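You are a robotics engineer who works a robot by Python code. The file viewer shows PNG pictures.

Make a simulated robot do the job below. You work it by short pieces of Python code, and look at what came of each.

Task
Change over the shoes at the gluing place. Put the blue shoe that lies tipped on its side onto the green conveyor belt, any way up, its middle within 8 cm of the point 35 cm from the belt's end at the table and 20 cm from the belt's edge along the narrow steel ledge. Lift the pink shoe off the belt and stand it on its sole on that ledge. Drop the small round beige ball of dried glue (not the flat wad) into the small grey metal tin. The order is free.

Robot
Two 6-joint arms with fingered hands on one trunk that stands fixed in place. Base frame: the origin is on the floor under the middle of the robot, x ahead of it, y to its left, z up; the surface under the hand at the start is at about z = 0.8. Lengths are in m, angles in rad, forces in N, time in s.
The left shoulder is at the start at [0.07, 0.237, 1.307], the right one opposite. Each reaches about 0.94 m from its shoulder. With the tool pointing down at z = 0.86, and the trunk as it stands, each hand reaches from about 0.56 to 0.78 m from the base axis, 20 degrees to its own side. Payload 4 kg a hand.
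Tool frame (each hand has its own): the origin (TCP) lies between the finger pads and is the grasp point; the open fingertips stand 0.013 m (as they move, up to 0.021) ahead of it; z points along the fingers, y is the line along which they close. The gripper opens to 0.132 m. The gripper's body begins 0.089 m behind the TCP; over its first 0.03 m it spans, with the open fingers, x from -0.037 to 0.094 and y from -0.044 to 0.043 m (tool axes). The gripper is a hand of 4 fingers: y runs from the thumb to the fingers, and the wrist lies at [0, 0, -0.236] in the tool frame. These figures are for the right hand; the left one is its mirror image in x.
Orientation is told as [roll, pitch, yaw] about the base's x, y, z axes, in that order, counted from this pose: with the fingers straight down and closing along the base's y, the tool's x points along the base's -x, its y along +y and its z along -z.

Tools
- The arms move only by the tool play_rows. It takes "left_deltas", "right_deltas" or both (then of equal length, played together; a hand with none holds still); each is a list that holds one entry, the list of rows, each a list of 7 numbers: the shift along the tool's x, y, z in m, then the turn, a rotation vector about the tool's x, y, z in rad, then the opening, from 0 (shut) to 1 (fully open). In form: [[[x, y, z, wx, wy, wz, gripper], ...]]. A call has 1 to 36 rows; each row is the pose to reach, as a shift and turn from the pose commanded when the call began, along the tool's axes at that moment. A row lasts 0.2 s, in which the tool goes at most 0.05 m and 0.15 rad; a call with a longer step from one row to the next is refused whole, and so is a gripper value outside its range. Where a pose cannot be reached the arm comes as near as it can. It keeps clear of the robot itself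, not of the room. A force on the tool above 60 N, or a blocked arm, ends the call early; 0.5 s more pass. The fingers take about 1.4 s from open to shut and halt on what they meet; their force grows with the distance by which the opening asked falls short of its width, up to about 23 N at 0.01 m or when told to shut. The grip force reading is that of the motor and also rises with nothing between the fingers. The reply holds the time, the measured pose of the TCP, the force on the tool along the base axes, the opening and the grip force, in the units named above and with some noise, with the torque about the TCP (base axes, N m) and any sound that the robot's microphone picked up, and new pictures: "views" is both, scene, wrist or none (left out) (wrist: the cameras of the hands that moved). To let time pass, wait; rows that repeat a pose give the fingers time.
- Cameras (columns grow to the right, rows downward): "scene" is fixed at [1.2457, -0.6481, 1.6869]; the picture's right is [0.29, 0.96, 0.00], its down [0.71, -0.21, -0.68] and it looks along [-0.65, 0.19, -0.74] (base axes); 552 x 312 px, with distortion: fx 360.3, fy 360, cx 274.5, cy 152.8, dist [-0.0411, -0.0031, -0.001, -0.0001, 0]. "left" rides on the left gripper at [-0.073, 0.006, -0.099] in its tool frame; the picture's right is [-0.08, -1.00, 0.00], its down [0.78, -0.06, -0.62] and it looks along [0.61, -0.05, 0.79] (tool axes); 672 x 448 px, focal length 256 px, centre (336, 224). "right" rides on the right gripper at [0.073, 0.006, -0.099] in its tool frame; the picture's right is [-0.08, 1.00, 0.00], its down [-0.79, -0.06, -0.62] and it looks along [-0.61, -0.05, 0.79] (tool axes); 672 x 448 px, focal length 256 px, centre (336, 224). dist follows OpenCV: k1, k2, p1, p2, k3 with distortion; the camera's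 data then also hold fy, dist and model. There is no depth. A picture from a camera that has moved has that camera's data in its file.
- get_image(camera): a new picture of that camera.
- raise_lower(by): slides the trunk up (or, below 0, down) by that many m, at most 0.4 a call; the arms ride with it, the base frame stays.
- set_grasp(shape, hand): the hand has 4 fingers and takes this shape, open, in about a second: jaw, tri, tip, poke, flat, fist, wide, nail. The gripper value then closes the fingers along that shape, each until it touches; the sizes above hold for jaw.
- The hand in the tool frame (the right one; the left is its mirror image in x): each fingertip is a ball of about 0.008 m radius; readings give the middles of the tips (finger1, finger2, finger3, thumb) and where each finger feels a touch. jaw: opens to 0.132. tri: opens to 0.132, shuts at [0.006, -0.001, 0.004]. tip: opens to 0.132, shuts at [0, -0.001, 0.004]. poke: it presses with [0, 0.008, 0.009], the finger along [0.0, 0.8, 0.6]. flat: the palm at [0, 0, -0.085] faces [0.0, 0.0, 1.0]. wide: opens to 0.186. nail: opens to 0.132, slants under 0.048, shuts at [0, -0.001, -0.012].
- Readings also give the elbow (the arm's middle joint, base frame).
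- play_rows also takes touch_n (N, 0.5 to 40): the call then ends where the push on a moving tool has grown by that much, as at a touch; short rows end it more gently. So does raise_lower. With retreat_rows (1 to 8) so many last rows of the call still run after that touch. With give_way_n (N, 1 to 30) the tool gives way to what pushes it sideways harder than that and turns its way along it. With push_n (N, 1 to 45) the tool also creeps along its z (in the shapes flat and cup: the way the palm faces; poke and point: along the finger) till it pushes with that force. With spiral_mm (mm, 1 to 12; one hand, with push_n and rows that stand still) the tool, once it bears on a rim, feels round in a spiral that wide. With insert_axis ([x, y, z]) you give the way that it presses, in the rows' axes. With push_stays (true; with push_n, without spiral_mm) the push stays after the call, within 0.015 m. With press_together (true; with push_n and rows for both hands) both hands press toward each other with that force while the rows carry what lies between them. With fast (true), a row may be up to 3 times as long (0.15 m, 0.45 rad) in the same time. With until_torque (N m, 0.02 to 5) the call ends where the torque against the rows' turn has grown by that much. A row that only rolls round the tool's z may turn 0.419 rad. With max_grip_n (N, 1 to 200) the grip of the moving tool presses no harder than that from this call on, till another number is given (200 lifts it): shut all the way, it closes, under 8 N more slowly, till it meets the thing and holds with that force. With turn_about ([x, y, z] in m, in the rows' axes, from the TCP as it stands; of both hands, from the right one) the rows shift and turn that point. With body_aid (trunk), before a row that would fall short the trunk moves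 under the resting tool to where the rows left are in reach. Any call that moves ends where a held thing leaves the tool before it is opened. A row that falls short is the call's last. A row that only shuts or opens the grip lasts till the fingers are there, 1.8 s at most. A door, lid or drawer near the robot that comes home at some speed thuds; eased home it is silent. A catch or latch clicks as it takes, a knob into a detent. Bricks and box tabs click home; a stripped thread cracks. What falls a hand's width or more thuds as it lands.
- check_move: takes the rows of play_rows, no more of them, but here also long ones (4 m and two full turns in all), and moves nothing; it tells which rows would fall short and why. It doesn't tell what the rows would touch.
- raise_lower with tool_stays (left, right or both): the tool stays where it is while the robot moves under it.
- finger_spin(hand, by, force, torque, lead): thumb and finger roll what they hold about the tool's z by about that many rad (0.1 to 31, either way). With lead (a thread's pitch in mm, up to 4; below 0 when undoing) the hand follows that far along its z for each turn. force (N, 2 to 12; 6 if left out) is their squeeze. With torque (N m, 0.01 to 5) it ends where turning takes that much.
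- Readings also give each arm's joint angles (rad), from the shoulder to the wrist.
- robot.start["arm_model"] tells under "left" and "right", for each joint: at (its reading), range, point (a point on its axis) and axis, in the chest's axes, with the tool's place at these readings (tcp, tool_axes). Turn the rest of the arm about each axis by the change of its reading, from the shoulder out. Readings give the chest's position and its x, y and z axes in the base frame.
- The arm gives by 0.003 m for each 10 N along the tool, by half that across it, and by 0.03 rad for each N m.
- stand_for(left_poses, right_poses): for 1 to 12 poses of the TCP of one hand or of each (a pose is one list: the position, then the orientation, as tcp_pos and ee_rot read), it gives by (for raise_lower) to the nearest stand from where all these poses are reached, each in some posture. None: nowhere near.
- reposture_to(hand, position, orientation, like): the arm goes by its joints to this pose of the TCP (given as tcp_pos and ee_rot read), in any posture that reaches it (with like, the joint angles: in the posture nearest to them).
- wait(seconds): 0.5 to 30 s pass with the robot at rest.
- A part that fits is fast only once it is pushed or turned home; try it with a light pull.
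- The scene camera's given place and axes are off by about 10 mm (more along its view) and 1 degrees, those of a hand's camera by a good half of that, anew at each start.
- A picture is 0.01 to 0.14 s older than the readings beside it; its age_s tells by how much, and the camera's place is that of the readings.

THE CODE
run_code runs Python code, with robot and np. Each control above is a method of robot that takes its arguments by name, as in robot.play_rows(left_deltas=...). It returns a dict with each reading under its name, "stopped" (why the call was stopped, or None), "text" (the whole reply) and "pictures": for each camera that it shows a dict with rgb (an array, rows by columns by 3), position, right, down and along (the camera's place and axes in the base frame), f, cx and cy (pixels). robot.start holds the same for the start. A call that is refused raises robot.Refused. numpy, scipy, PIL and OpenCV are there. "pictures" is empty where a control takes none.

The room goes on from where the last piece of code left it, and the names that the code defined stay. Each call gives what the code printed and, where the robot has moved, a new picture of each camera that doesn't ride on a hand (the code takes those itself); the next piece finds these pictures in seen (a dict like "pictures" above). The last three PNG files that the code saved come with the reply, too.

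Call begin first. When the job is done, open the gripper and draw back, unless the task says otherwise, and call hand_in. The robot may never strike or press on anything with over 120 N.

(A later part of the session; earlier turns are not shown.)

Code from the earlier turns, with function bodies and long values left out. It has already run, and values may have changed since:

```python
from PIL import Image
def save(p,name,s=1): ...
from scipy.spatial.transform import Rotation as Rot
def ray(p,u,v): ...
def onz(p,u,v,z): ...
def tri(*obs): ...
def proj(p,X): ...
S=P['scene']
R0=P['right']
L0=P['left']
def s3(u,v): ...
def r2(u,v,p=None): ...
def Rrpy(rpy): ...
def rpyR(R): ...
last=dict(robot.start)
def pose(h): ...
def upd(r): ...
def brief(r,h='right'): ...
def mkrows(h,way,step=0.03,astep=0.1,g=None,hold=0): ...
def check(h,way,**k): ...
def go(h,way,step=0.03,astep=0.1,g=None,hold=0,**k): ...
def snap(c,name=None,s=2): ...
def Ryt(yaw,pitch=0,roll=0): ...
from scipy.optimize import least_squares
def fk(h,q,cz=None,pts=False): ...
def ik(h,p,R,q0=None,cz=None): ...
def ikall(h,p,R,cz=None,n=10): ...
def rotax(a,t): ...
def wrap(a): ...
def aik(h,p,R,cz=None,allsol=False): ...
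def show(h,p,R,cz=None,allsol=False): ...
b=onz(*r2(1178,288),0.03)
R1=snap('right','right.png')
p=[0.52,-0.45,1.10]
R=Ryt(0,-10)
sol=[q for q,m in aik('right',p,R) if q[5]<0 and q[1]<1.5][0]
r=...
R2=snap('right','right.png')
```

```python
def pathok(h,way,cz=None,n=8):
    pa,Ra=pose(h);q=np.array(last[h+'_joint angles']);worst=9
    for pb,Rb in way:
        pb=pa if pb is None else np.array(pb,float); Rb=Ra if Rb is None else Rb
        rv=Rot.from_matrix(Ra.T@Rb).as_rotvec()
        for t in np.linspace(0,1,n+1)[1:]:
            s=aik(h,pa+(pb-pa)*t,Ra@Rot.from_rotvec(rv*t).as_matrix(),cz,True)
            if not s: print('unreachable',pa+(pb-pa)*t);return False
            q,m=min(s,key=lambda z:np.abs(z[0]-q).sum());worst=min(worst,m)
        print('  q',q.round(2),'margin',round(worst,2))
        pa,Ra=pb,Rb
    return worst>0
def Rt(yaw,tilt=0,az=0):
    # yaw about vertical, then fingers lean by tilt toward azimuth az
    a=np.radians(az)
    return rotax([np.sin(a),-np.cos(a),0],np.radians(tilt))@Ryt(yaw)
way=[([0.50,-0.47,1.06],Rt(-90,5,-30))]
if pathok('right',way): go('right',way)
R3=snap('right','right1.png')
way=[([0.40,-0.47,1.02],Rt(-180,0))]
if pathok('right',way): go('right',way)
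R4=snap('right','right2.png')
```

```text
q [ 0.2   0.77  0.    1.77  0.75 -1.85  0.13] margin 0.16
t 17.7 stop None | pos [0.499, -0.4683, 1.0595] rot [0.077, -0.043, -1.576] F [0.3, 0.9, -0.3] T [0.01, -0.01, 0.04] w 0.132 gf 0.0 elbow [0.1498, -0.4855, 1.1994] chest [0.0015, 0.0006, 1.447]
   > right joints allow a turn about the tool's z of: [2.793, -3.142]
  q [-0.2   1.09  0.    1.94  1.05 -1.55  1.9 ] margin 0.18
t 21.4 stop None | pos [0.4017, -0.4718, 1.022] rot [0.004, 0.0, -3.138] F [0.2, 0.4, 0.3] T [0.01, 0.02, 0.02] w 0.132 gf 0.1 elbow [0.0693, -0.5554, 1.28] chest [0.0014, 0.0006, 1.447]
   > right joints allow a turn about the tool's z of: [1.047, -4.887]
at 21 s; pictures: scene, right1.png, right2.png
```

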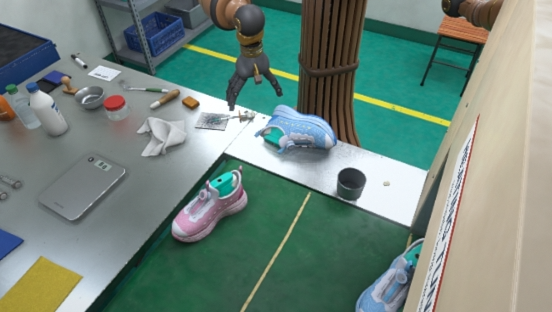

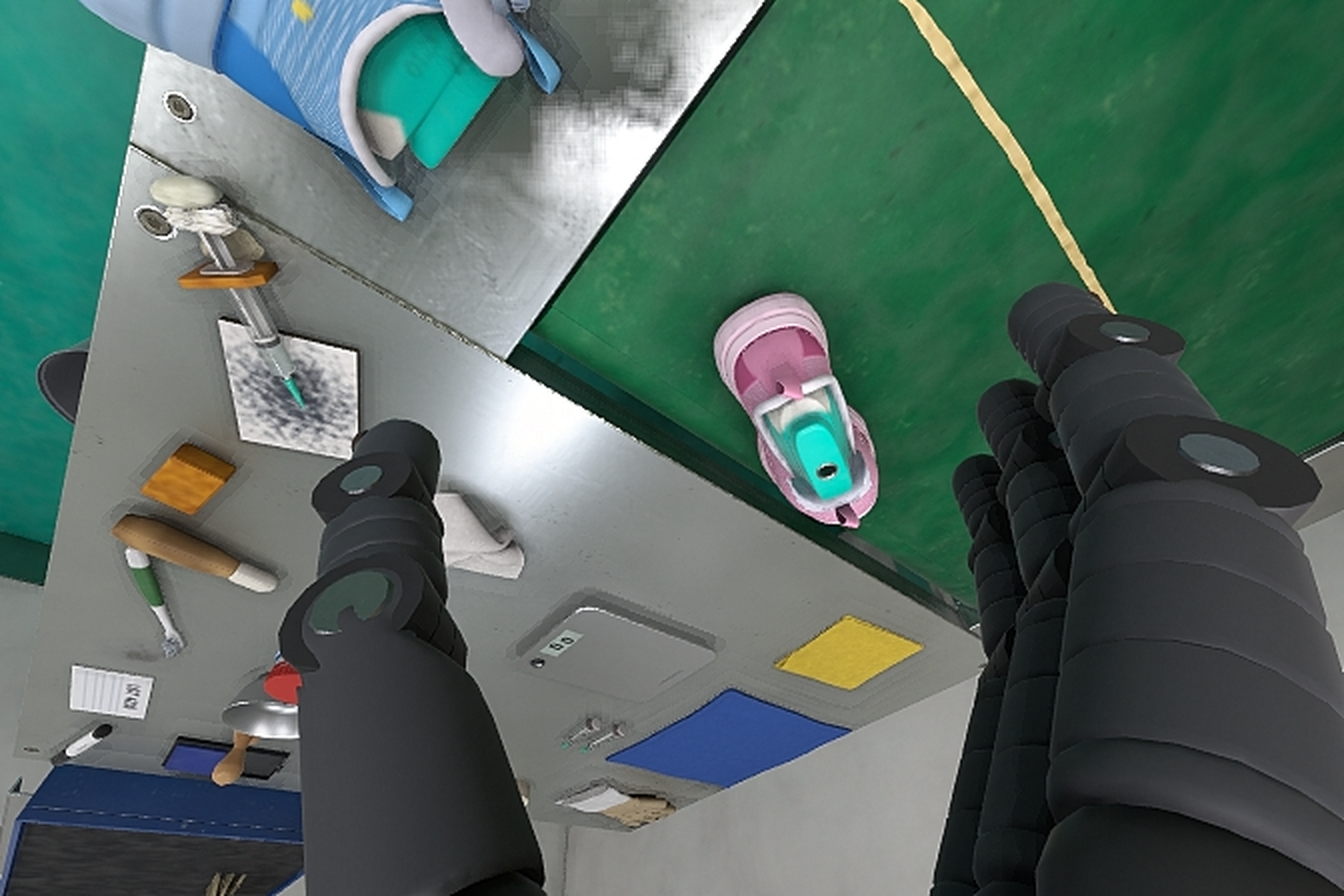

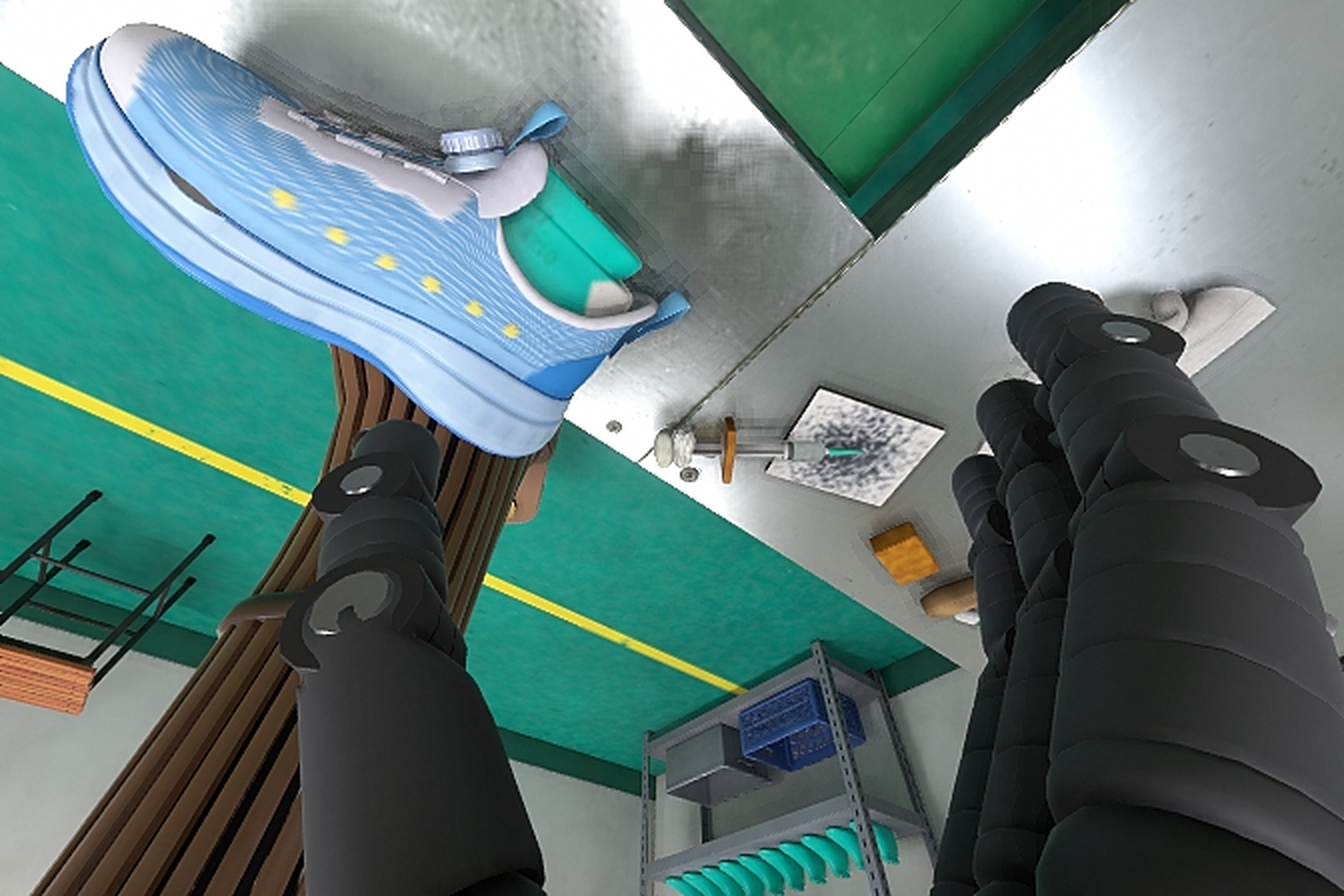

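```python
def crop(p,u,v,w,s,name=None,h=None):
    h=h or w
    im=Image.fromarray(np.asarray(p['rgb']).astype(np.uint8)).crop((int(u-w),int(v-h),int(u+w),int(v+h))).resize((int(2*w*s),int(2*h*s)),Image.BICUBIC)
    if name: im.save(name)
    return im
def sheet(ims,name,cols=3):
    w=max(i.width for i in ims);h=max(i.height for i in ims);n=len(ims)
    o=Image.new('RGB',(w*min(n,cols),h*((n+cols-1)//cols)))
    for k,i in enumerate(ims): o.paste(i,(w*(k%cols),h*(k//cols)))
    o.save(name)
sheet([crop(R3,108,120,45,5),crop(R4,345,222,45,5),crop(S,246,116,22.5,10),crop(R2,541,130,22.5,10),crop(R1,495,177,22.5,10),crop(S,386,183,15,15)],'z.png')
print(tri(r2(1083,261,R2),r2(990,355,R1)),tri(r2(1083,261,R2),r2(990,355,R1),s3(1159,550)))
print('corner',tri(r2(515,108,R0),r2(554,95,R1),r2(506,361,R3),r2(874,238,R4)))
print('screw',tri(r2(180,106,R3),r2(614,427,R4)))
print('ledge outer corner',tri(r2(131,145,R3),r2(640,462,R4)))
print('belt corner',tri(r2(530,327,R3),r2(850,196,R4)))
print('yellow end',tri(r2(817,396,R0),r2(789,331,R1),r2(791,223,R2)))
print('pink hole',tri(r2(501,486,R0),r2(540,386,R1),r2(391,317,R2),r2(826,470,R3)))
```

```text
(array([ 0.6491, -0.1418,  0.8193]), [0.0004, 0.0004]) (array([ 0.6743, -0.1089,  0.7772]), [0.0017, 0.0048, 0.0031])
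corner (array([ 0.3755, -0.5864,  0.8   ]), [0.0057, 0.0041, 0.0047, 0.0075])
screw (array([ 0.2284, -0.4126,  0.7696]), [0.0024, 0.0024])
ledge outer corner (array([ 0.1842, -0.4294,  0.7651]), [0.0016, 0.0016])
belt corner (array([ 0.3803, -0.604 ,  0.7118]), [0.0023, 0.0023])
yellow end (array([ 0.6123, -0.3637,  0.7971]), [0.0006, 0.0012, 0.0006])
pink hole (array([ 0.5934, -0.6223,  0.92  ]), [0.0013, 0.0016, 0.0013, 0.0037])
at 21 s; pictures: z.png
```

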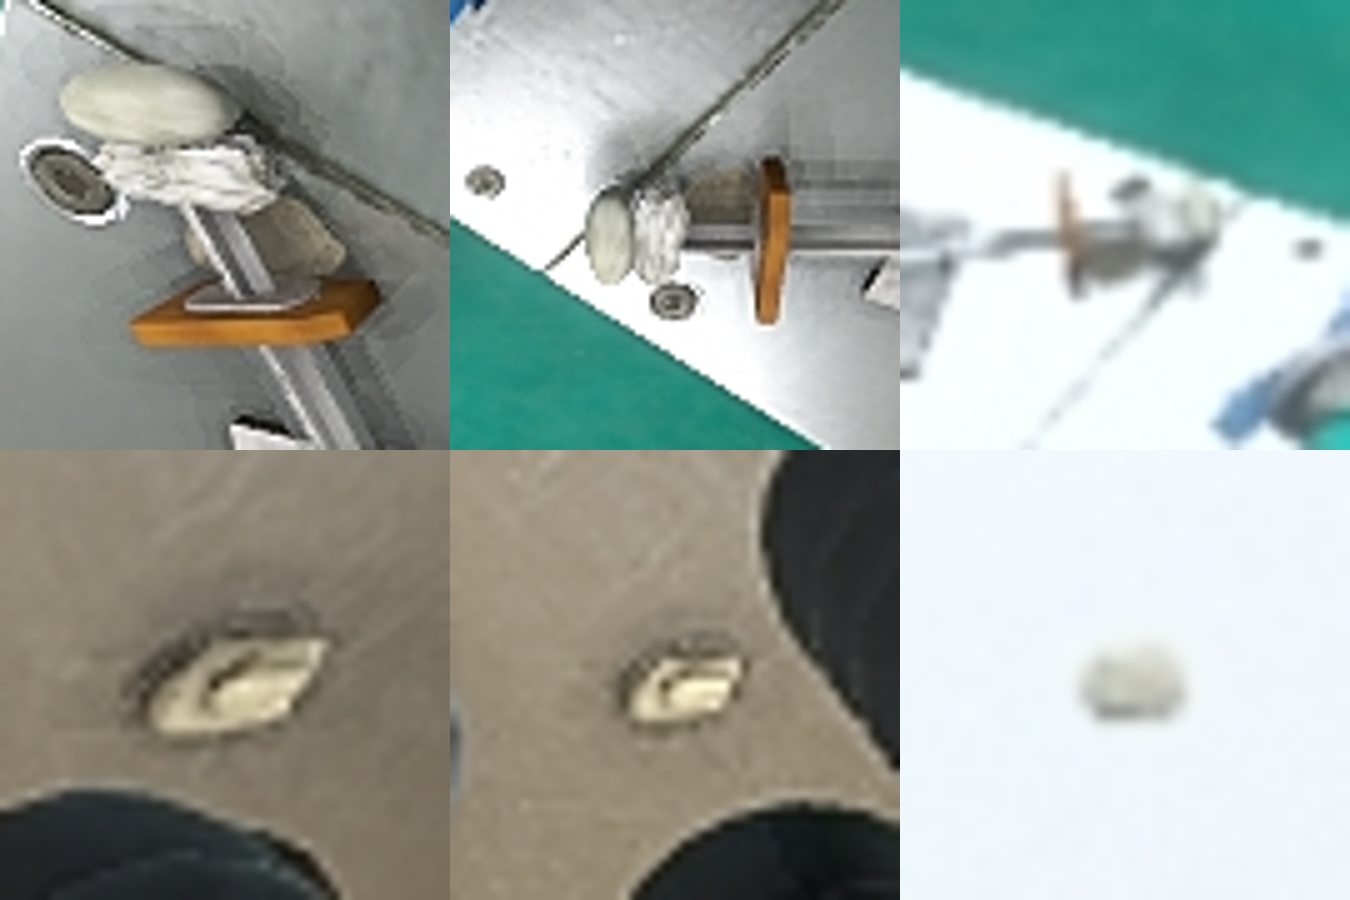

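```python
way=[([0.42,-0.36,1.02],Rt(-100,12,0)),([0.40,-0.27,1.02],Rt(-45,15,0))]
if pathok('right',way): go('right',way)
R5=snap('right','right1.png')
way=[([0.58,-0.20,0.96],Rt(25,5,20))]
if pathok('right',way): go('right',way)
R6=snap('right','right2.png')
```

```text
q [-0.17  0.71  0.    2.18  0.66 -1.67  0.56] margin 0.33
  q [-0.19  0.23  0.    2.33  0.21 -1.85 -0.62] margin 0.15
t 26.8 stop None | pos [0.3979, -0.2685, 1.0203] rot [0.186, -0.175, -0.799] F [0.3, -0.8, -0.1] T [0.02, 0.0, -0.02] w 0.132 gf 0.0 elbow [0.0349, -0.3219, 1.0998] chest [-0.0001, 0.0014, 1.4454]
   > right joints allow a turn about the tool's z of: [3.491, -2.269]
  q [ 0.36 -0.07  0.    1.52 -0.04 -1.8  -2.  ] margin 0.12
t 30.0 stop None | pos [0.5808, -0.1997, 0.9613] rot [-0.008, -0.094, 0.438] F [0.1, -0.5, -0.1] T [-0.04, 0.02, -0.02] w 0.132 gf 0.1 elbow [0.228, -0.2089, 1.1241] chest [0.0006, -0.0008, 1.4467]
   > right joints allow a turn about the tool's z of: [4.887, -0.873]
at 30 s; pictures: scene, right1.png, right2.png
```

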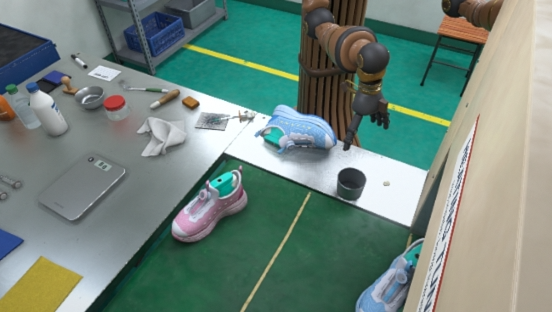

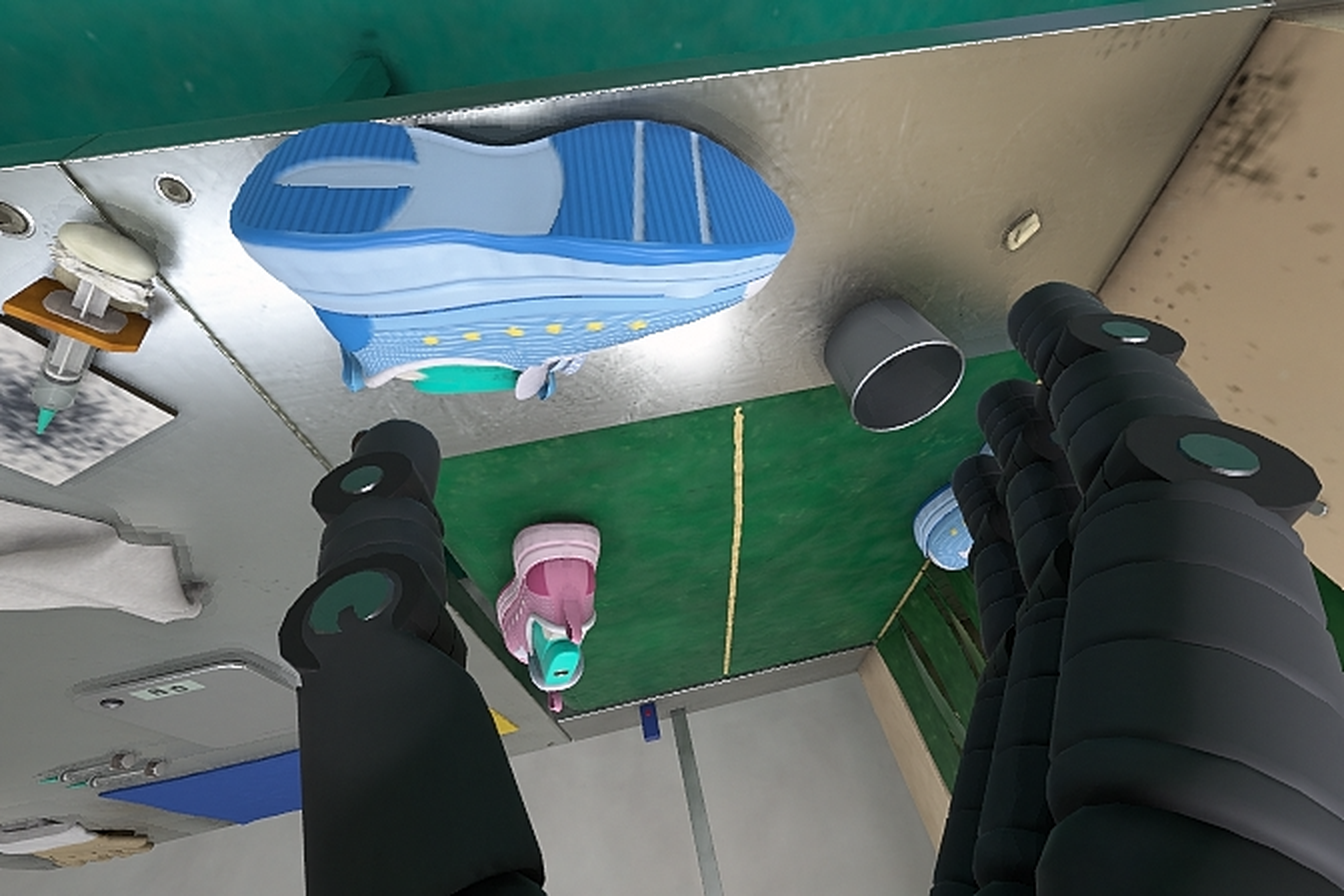

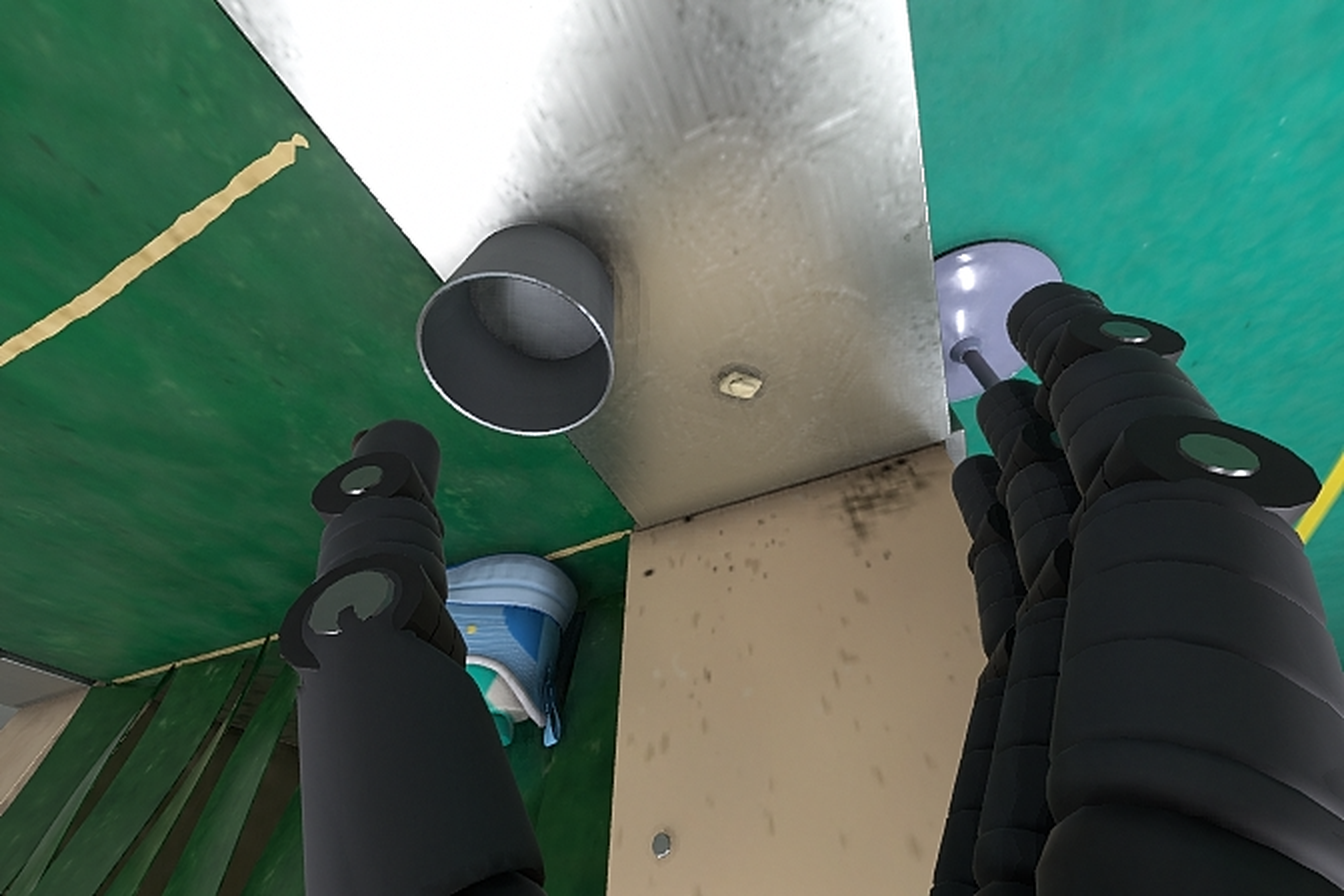

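```python
sheet([crop(R6,370,192,22.5,10),crop(R5,511,115,22.5,10),crop(R5,50,140,45,5)],'z.png')
V={'S':S,'R0':R0,'R1':R1,'R2':R2,'R3':R3,'R4':R4,'R5':R5,'R6':R6}
obs={
'corner':dict(S=(670,458),R0=(515,108),R1=(554,95),R3=(506,361),R4=(874,238)),
'screw':dict(S=(791,353),R3=(180,106),R4=(614,427),R5=(174,190)),
'screw2':dict(R3=(155,221),R4=(689,475),R5=(8,218)),
'outer':dict(R3=(131,145),R4=(640,462),R5=(61,163)),
'yend':dict(S=(930,578),R0=(817,396),R1=(789,331),R2=(791,223),R5=(739,410),R6=(301,141)),
'pinkhole':dict(S=(658,541),R0=(501,486),R1=(540,386),R2=(391,317),R3=(826,470),R5=(561,672)),
'lump':dict(S=(1159,550),R1=(990,355),R2=(1083,261),R5=(1022,230),R6=(740,384)),
'padc1':dict(S=(676,392),R3=(358,349),R4=(821,387),R5=(178,413)),
'padc2':dict(R3=(219,318),R4=(766,471)),
'padc3':dict(S=(586,383),R4=(944,430),R5=(58,486)),
'yc1':dict(S=(124,769),R0=(25,453),R1=(138,380),R3=(777,665)),
'yc2':dict(S=(248,831),R0=(200,510),R1=(277,433),R2=(87,378),R3=(845,616)),
'farend':dict(R2=(1283,235),R5=(1271,5),R6=(947,441)),
'b2hole':dict(S=(1251,768),R0=(930,705),R1=(886,597),R2=(903,579)),
'tabc':dict(R0=(206,661),R1=(266,583),R2=(153,551),R5=(570,741)),
'ovc':dict(R0=(617,741),R1=(622,668),R2=(594,624),R5=(875,643),R6=(93,685)),
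}
def corr(p,x):
    B=np.array([p['right'],p['down'],p['along']]).T
    U,_,Vt=np.linalg.svd(B);B=U@Vt
    q=dict(p);q['position']=np.array(p['position'])+B@x[:3];B2=B@Rot.from_rotvec(x[3:]).as_matrix()
    q['right'],q['down'],q['along']=B2.T;return q
def px(k,uv):
    s=3 if k[0]=='S' else 2
    return (np.array(uv)+.5)/s-.5
def bundle():
    names=list(obs)
    X0=np.array([tri(*[(V[k],*px(k,uv)) for k,uv in obs[n].items()])[0] for n in names])
    def res(x):
        C={k:corr(p,x[6:12] if k[0]=='S' else x[:6]) for k,p in V.items()}
        X=x[12:].reshape(-1,3);o=[]
        for i,n in enumerate(names):
            for k,uv in obs[n].items(): o+=list((proj(C[k],X[i])[0]-px(k,uv))/0.8)
        return np.r_[o,x[:3]/.005,x[3:6]/.01,x[6:9]/.012,x[9:12]/.017]
    s=least_squares(res,np.r_[np.zeros(12),X0.ravel()],loss='soft_l1')
    print(s.x[:6],s.x[6:12],'rms',np.sqrt(np.mean(s.fun[:-12]**2))*.8)
    PT=dict(zip(names,s.x[12:].reshape(-1,3)));j=0
    for n in names:
        m=len(obs[n]);print(n,PT[n],(np.linalg.norm(s.fun[j:j+2*m].reshape(-1,2),axis=1)*.8).round(1));j+=2*m
    return s.x[:6],s.x[6:12],PT
xh,xs,PT=bundle()
```

```text
[-0.0091 -0.0016  0.0018 -0.0047  0.0072  0.0027] [-0.0023 -0.0013  0.0193  0.0187 -0.0138  0.0076] rms 0.5481156993182684
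corner [ 0.3748 -0.5868  0.8011] [0.7 0.6 0.7 0.4 0.6]
screw [ 0.2499 -0.4128  0.8034] [0.6 1.3 0.2 0.5]
screw2 [ 0.1996 -0.4661  0.8052] [0.8 0.9 0.1]
outer [ 0.2127 -0.4275  0.8021] [0.5 0.6 0.1]
yend [ 0.615  -0.3684  0.7943] [0.5 0.2 0.4 0.4 0.5 0.1]
pinkhole [ 0.5919 -0.6266  0.9195] [0.1 0.1 0.4 0.3 1.4 0.5]
lump [ 0.6597 -0.1345  0.804 ] [0.5 0.5 0.2 0.5 0.7]
padc1 [ 0.2755 -0.5631  0.8057] [0.4 1.  1.5 0.1]
padc2 [ 0.193  -0.5303  0.7997] [0.2 0.2]
padc3 [ 0.2312 -0.6614  0.81  ] [0.5 0.5 0.4]
yc1 [ 0.6151 -1.136   0.8021] [0.2 0.4 2.1 0.7]
yc2 [ 0.7064 -1.022   0.7987] [0.3 0.2 0.8 1.1 2. ]
farend [0.6539 0.0172 0.7985] [0.9 0.6 2.3]
b2hole [ 0.9481 -0.2401  0.9262] [0.1 0.5 1.3 0.3]
tabc [ 1.0026 -1.2117  0.7987] [0.2 0.1 0.5 0.9]
ovc [ 1.3187 -0.6534  0.8019] [0.2 0.7 0.7 1.6 0.4]
at 30 s; pictures: z.png
```

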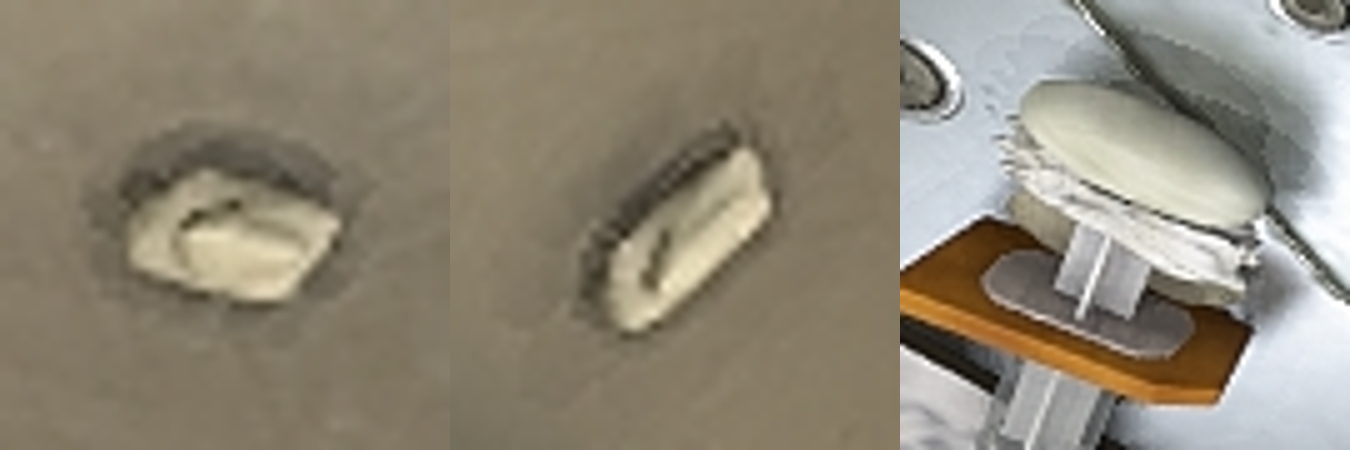

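```python
C0=np.array([0.3748,-0.5868]);ea=np.array([1,1])/2**.5;eb=np.array([1,-1])/2**.5
def W(a,b,z): return np.r_[C0+a*ea+b*eb,z]
def AB(p): p=np.array(p);return np.r_[(p[:2]-C0)@ea,(p[:2]-C0)@eb,p[2:]]
def cr(p): return corr(p,xh)
def cs(p): return corr(p,xs)
def o2(p,u,v): return (cr(p),(u+.5)/2-.5,(v+.5)/2-.5)
for n in PT: print(n,AB(PT[n]))
def circ(p,pts,z):
    X=np.array([onz(*o2(p,*uv),z) for uv in pts])[:,:2]
    s=np.linalg.lstsq(np.c_[2*X,np.ones(len(X))],(X**2).sum(1),rcond=None)[0];return s[:2],np.sqrt(s[2]+s[:2]@s[:2])
for z in(0.85,0.86,0.87): print(z,circ(R6,[(418,335),(495,273),(613,375),(535,435),(570,295),(455,405)],z),circ(R2,[(902,305),(980,241),(1026,272),(940,346),(925,268),(1000,320)],z),circ(R5,[(851,400),(925,341),(964,368),(885,431)],z))
way=[([0.595,-0.11,0.94],Rt(0,25,0)),([0.595,-0.11,0.86],Rt(0,35,0))]
if pathok('right',way): go('right',way,step=0.02)
R7=snap('right','right1.png')
u,v=proj(cr(R7),PT['lump'])[0];crop(R7,u,v,35,12,'z.png');print(u,v)
```

```text
corner [0.     0.     0.8011]
screw [ 0.0347 -0.2113  0.8034]
screw2 [-0.0385 -0.2092  0.8052]
outer [-0.0019 -0.2273  0.8021]
yend [0.3243 0.0154 0.7943]
pinkhole [0.1254 0.1816 0.9195]
lump [ 0.5213 -0.1184  0.804 ]
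padc1 [-0.0535 -0.087   0.8057]
padc2 [-0.0887 -0.1685  0.7997]
padc3 [-0.1543 -0.0488  0.81  ]
yc1 [-0.2185  0.5583  0.8021]
yc2 [-0.0733  0.5422  0.7987]
farend [ 0.6245 -0.2298  0.7985]
b2hole [0.6506 0.1602 0.9262]
tabc [0.0021 0.8858 0.7987]
ovc [0.6203 0.7145 0.8019]
0.85 (array([ 0.6564, -0.256 ]), np.float64(0.04416664273888358)) (array([ 0.6546, -0.249 ]), np.float64(0.04331499938764647)) (array([ 0.663 , -0.2564]), np.float64(0.0442804731513956))
0.86 (array([ 0.6488, -0.2552]), np.float64(0.041956062417641)) (array([ 0.6478, -0.2552]), np.float64(0.04200831347988967)) (array([ 0.6493, -0.255 ]), np.float64(0.04251819800566086))
0.87 (array([ 0.6412, -0.2543]), np.float64(0.03974548209638943)) (array([ 0.6411, -0.2614]), np.float64(0.04070162757214218)) (array([ 0.6357, -0.2535]), np.float64(0.040755922859915104))
  q [ 0.16 -0.34  0.    1.61 -0.34 -1.33 -1.58] margin 0.06
  q [ 0.06 -0.3   0.    1.44 -0.32 -0.89 -1.52] margin 0.06
t 31.1 stop None | pos [0.5867, -0.1661, 0.9525] rot [-0.025, -0.223, 0.277] F [-0.4, 0.1, 0.0] T [0.01, 0.03, -0.01] w 0.132 gf 0.0 elbow [0.1992, -0.18, 1.1154] chest [0.001, -0.001, 1.4467]
   > right hand out of reach, approached as far as the arm can: row 3 (row 3: the arm would meet the robot's body; short by 0.012 m and 0.07 rad)
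   > right joints allow a turn about the tool's z of: [4.712, -1.047]
360.64221021742753 160.67555353328822
at 31 s; pictures: scene, right1.png, z.png
```

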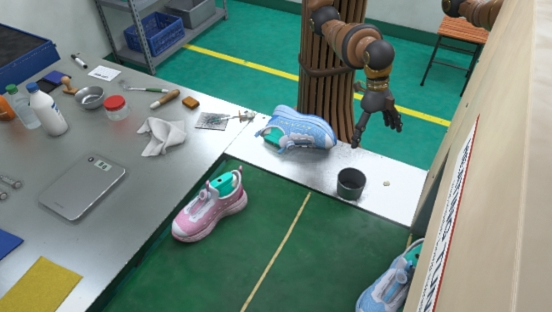

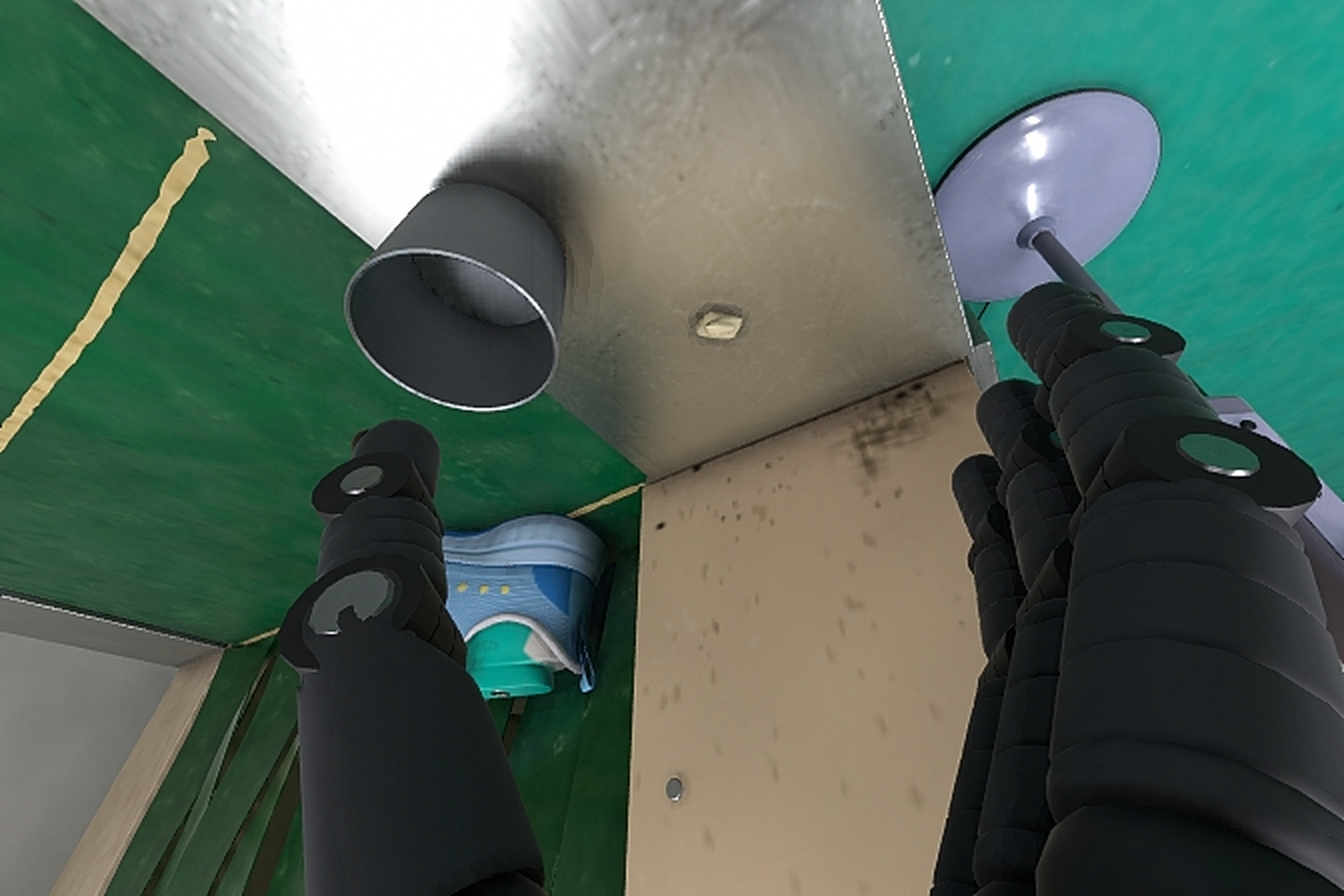

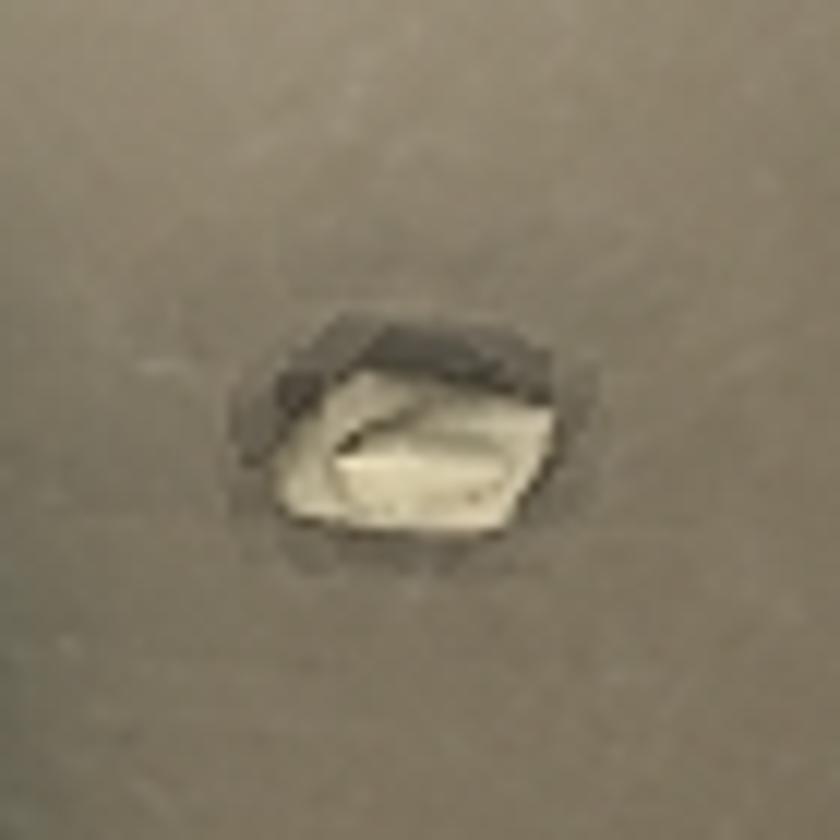

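```python
e,_=tri(o2(R3,186,190),o2(R4,663,448),o2(R5,107,252));print('ellipsoid',e,AB(e),_)
e2,_=tri(o2(R3,303,405),o2(R4,862,452),o2(R5,40,434));print('syr tip',e2,AB(e2),_)
print('wad',AB(onz(*o2(R3,234,244),0.803)))
# lump corners (crop coords -> px)
def c6(x,y): return (cr(R6),347+(x+.5)/10-.5,169+(y-450*0+.5)/10-.5)
def c7(x,y): return (cr(R7),325+(x+.5)/12-.5,125+(y+.5)/12-.5)
def c5(x,y): return (cr(R5),488+(x-450+.5)/10-.5,92+(y+.5)/10-.5)
for a,b,c in [((340,220),(555,408),(748,148)),((290,299),(500,528),(770,212)),((128,258),(280,495),(630,332)),((185,238),(338,465),(662,290))]:
    X,_=tri(c6(*a),c7(*b),c5(*c));print(AB(X),_)
way=[([0.55,-0.25,1.02],Rt(0,5,0)),([0.40,-0.46,1.0],Rt(-110,0)),([0.30,-0.50,0.92],Rt(-205,0))]
if pathok('right',way): check('right',way)
```

```text
ellipsoid [ 0.2382 -0.4493  0.8194] [ 0.0006 -0.1939  0.8194] [0.0012, 0.0007, 0.0019]
syr tip [ 0.2242 -0.5964  0.8203] [-0.1133 -0.0997  0.8203] [0.0021, 0.0012, 0.001]
wad [-0.0257 -0.1721  0.803 ]
[ 0.5247 -0.1298  0.8045] [0.0004, 0.0008, 0.0008]
[ 0.532  -0.1205  0.8063] [0.0007, 0.0013, 0.0007]
[ 0.518  -0.1052  0.8062] [0.0004, 0.001, 0.0007]
[ 0.5158 -0.113   0.8098] [0.0006, 0.0014, 0.0014]
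  q [ 0.33  0.04  0.    1.75  0.04 -1.99 -1.56] margin 0.02
  q [-0.18  0.99  0.    1.93  0.96 -1.59  0.65] margin 0.0
  q [-0.71  1.31  0.    1.92  1.07 -0.99  2.41] margin 0.0
right hand would fall short: row 23, 24, 25, 26, 27, 28 (row 23: the arm can't take that pose from this posture; short by 0.008 m and 4.154 rad; another posture of the arm reaches the last pose; with body_aid the robot looks for a place from which the rows are in reach)
right fingertips at the last pose, as now bent (base frame): [[0.288, -0.578, 0.917], [0.267, -0.569, 0.918], [0.246, -0.559, 0.918], [0.33, -0.434, 0.918]]
at 31 s; pictures: scene
```

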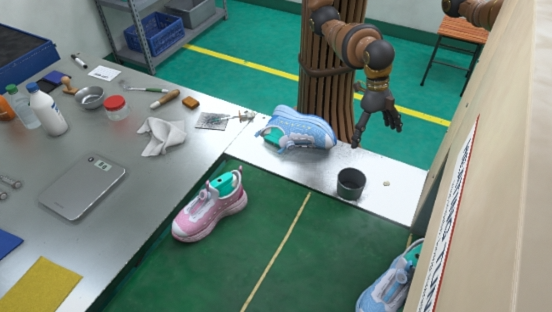

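```python
way=[([0.55,-0.27,1.0],Rt(0,12,0)),([0.42,-0.52,1.02],Rt(-100,0))]
if pathok('right',way): go('right',way)
way=[([0.40,-0.62,1.06],Rt(-120,10,-70))]
if pathok('right',way): go('right',way)
R8=snap('right','right1.png')
way=[([0.33,-0.55,1.0],Rt(-200,0)),([0.31,-0.53,0.93],Rt(-215,10,135))]
if pathok('right',way): go('right',way,step=0.02)
R9=snap('right','right2.png')
u,v=proj(cr(R9),W(-0.025,-0.175,0.805))[0];crop(R9,u,v,70,7,'z.png');print(u,v)
```

```text
q [ 0.23  0.11  0.    1.81  0.11 -1.82 -1.54] margin 0.18
  q [-0.13  1.11  0.    1.78  1.09 -1.53  0.36] margin 0.14
t 35.9 stop None | pos [0.4185, -0.522, 1.0229] rot [-0.002, -0.003, -1.749] F [0.4, 1.1, 0.4] T [0.01, -0.01, 0.01] w 0.132 gf 0.0 elbow [0.0793, -0.56, 1.2883] chest [0.0005, -0.0012, 1.4467]
   > right joints allow a turn about the tool's z of: [2.618, -3.316]
unreachable [ 0.4093 -0.571   1.0414]
unreachable [ 0.3742 -0.536   1.0114]
179.76064059199808 110.66309579895216
at 36 s; pictures: scene, right1.png, right2.png, z.png
```

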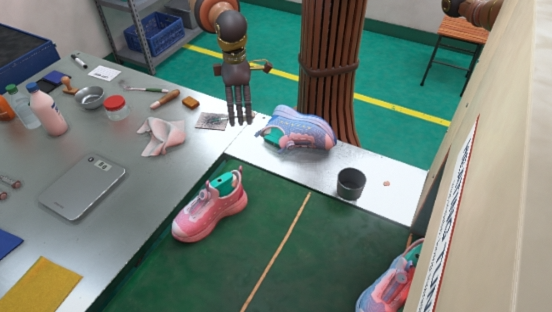

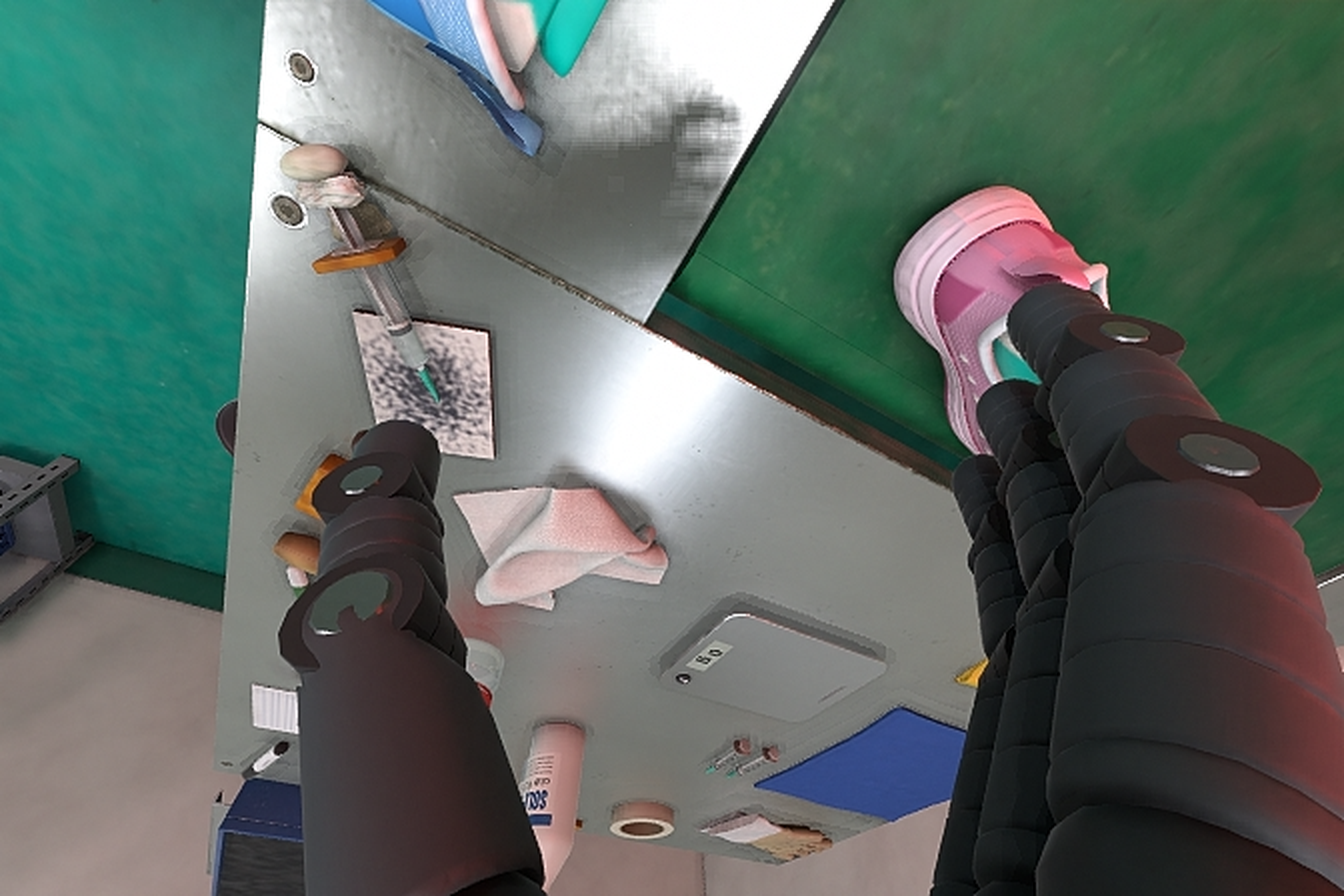

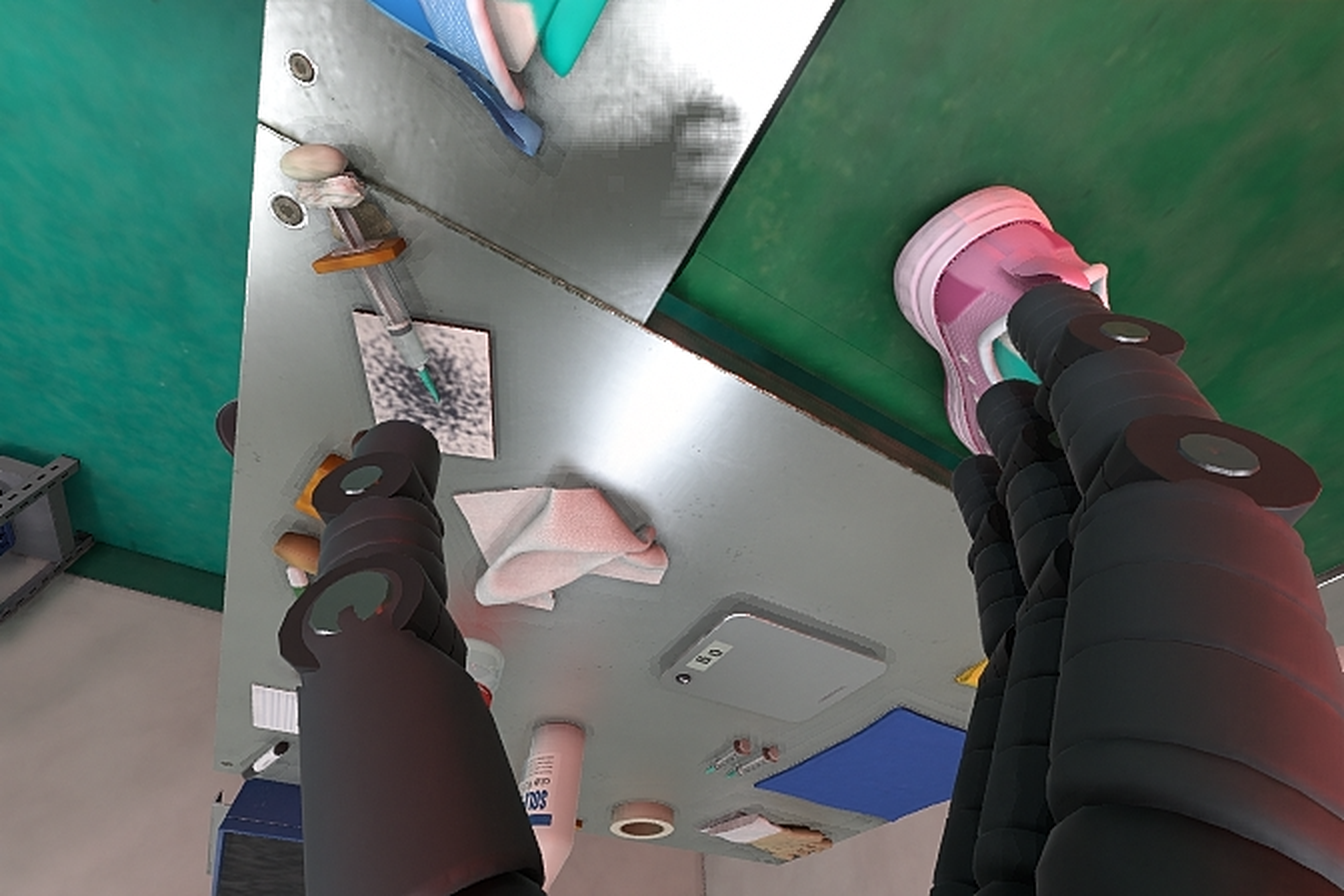

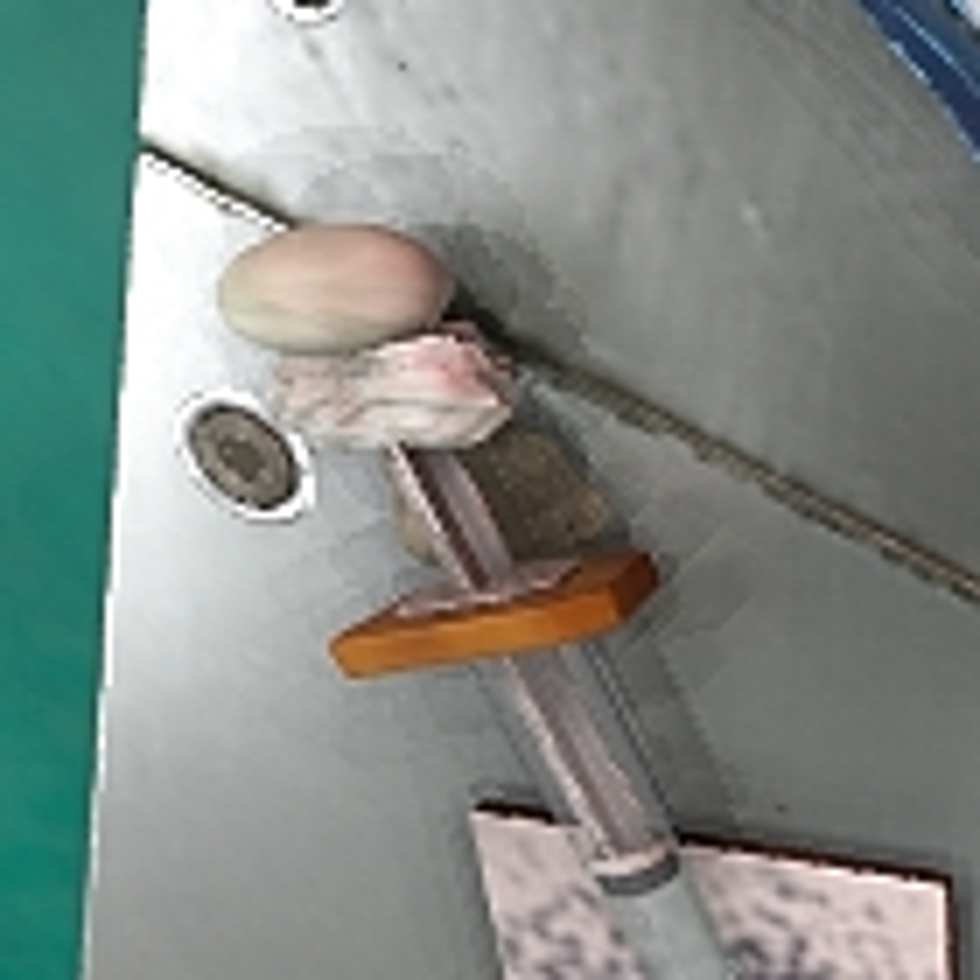

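```python
ims=[]
for i in range(9):
    r=upd(robot.wait(seconds=1.0))
    p=snap('scene');a=np.asarray(p['rgb']).astype(float)
    print(r['clock'],a[130:145,150:175].mean((0,1)).round(0),[l for l in r['text'].split('\n') if not l.startswith(('clock','left_','right_','trunk','chest'))])
    ims.append(Image.fromarray(p['rgb']))
sheet(ims,'z.png')
L2=snap('left','left.png',1)
```

```text
36.9 [179. 161. 163.] []
37.9 [179. 161. 163.] []
38.9 [178. 161. 163.] []
39.9 [178. 161. 163.] []
40.9 [173. 177. 180.] []
41.9 [173. 177. 180.] []
42.9 [173. 177. 180.] []
43.9 [172. 177. 180.] []
44.9 [173. 177. 180.] []
at 45 s; pictures: scene, z.png, left.png
```

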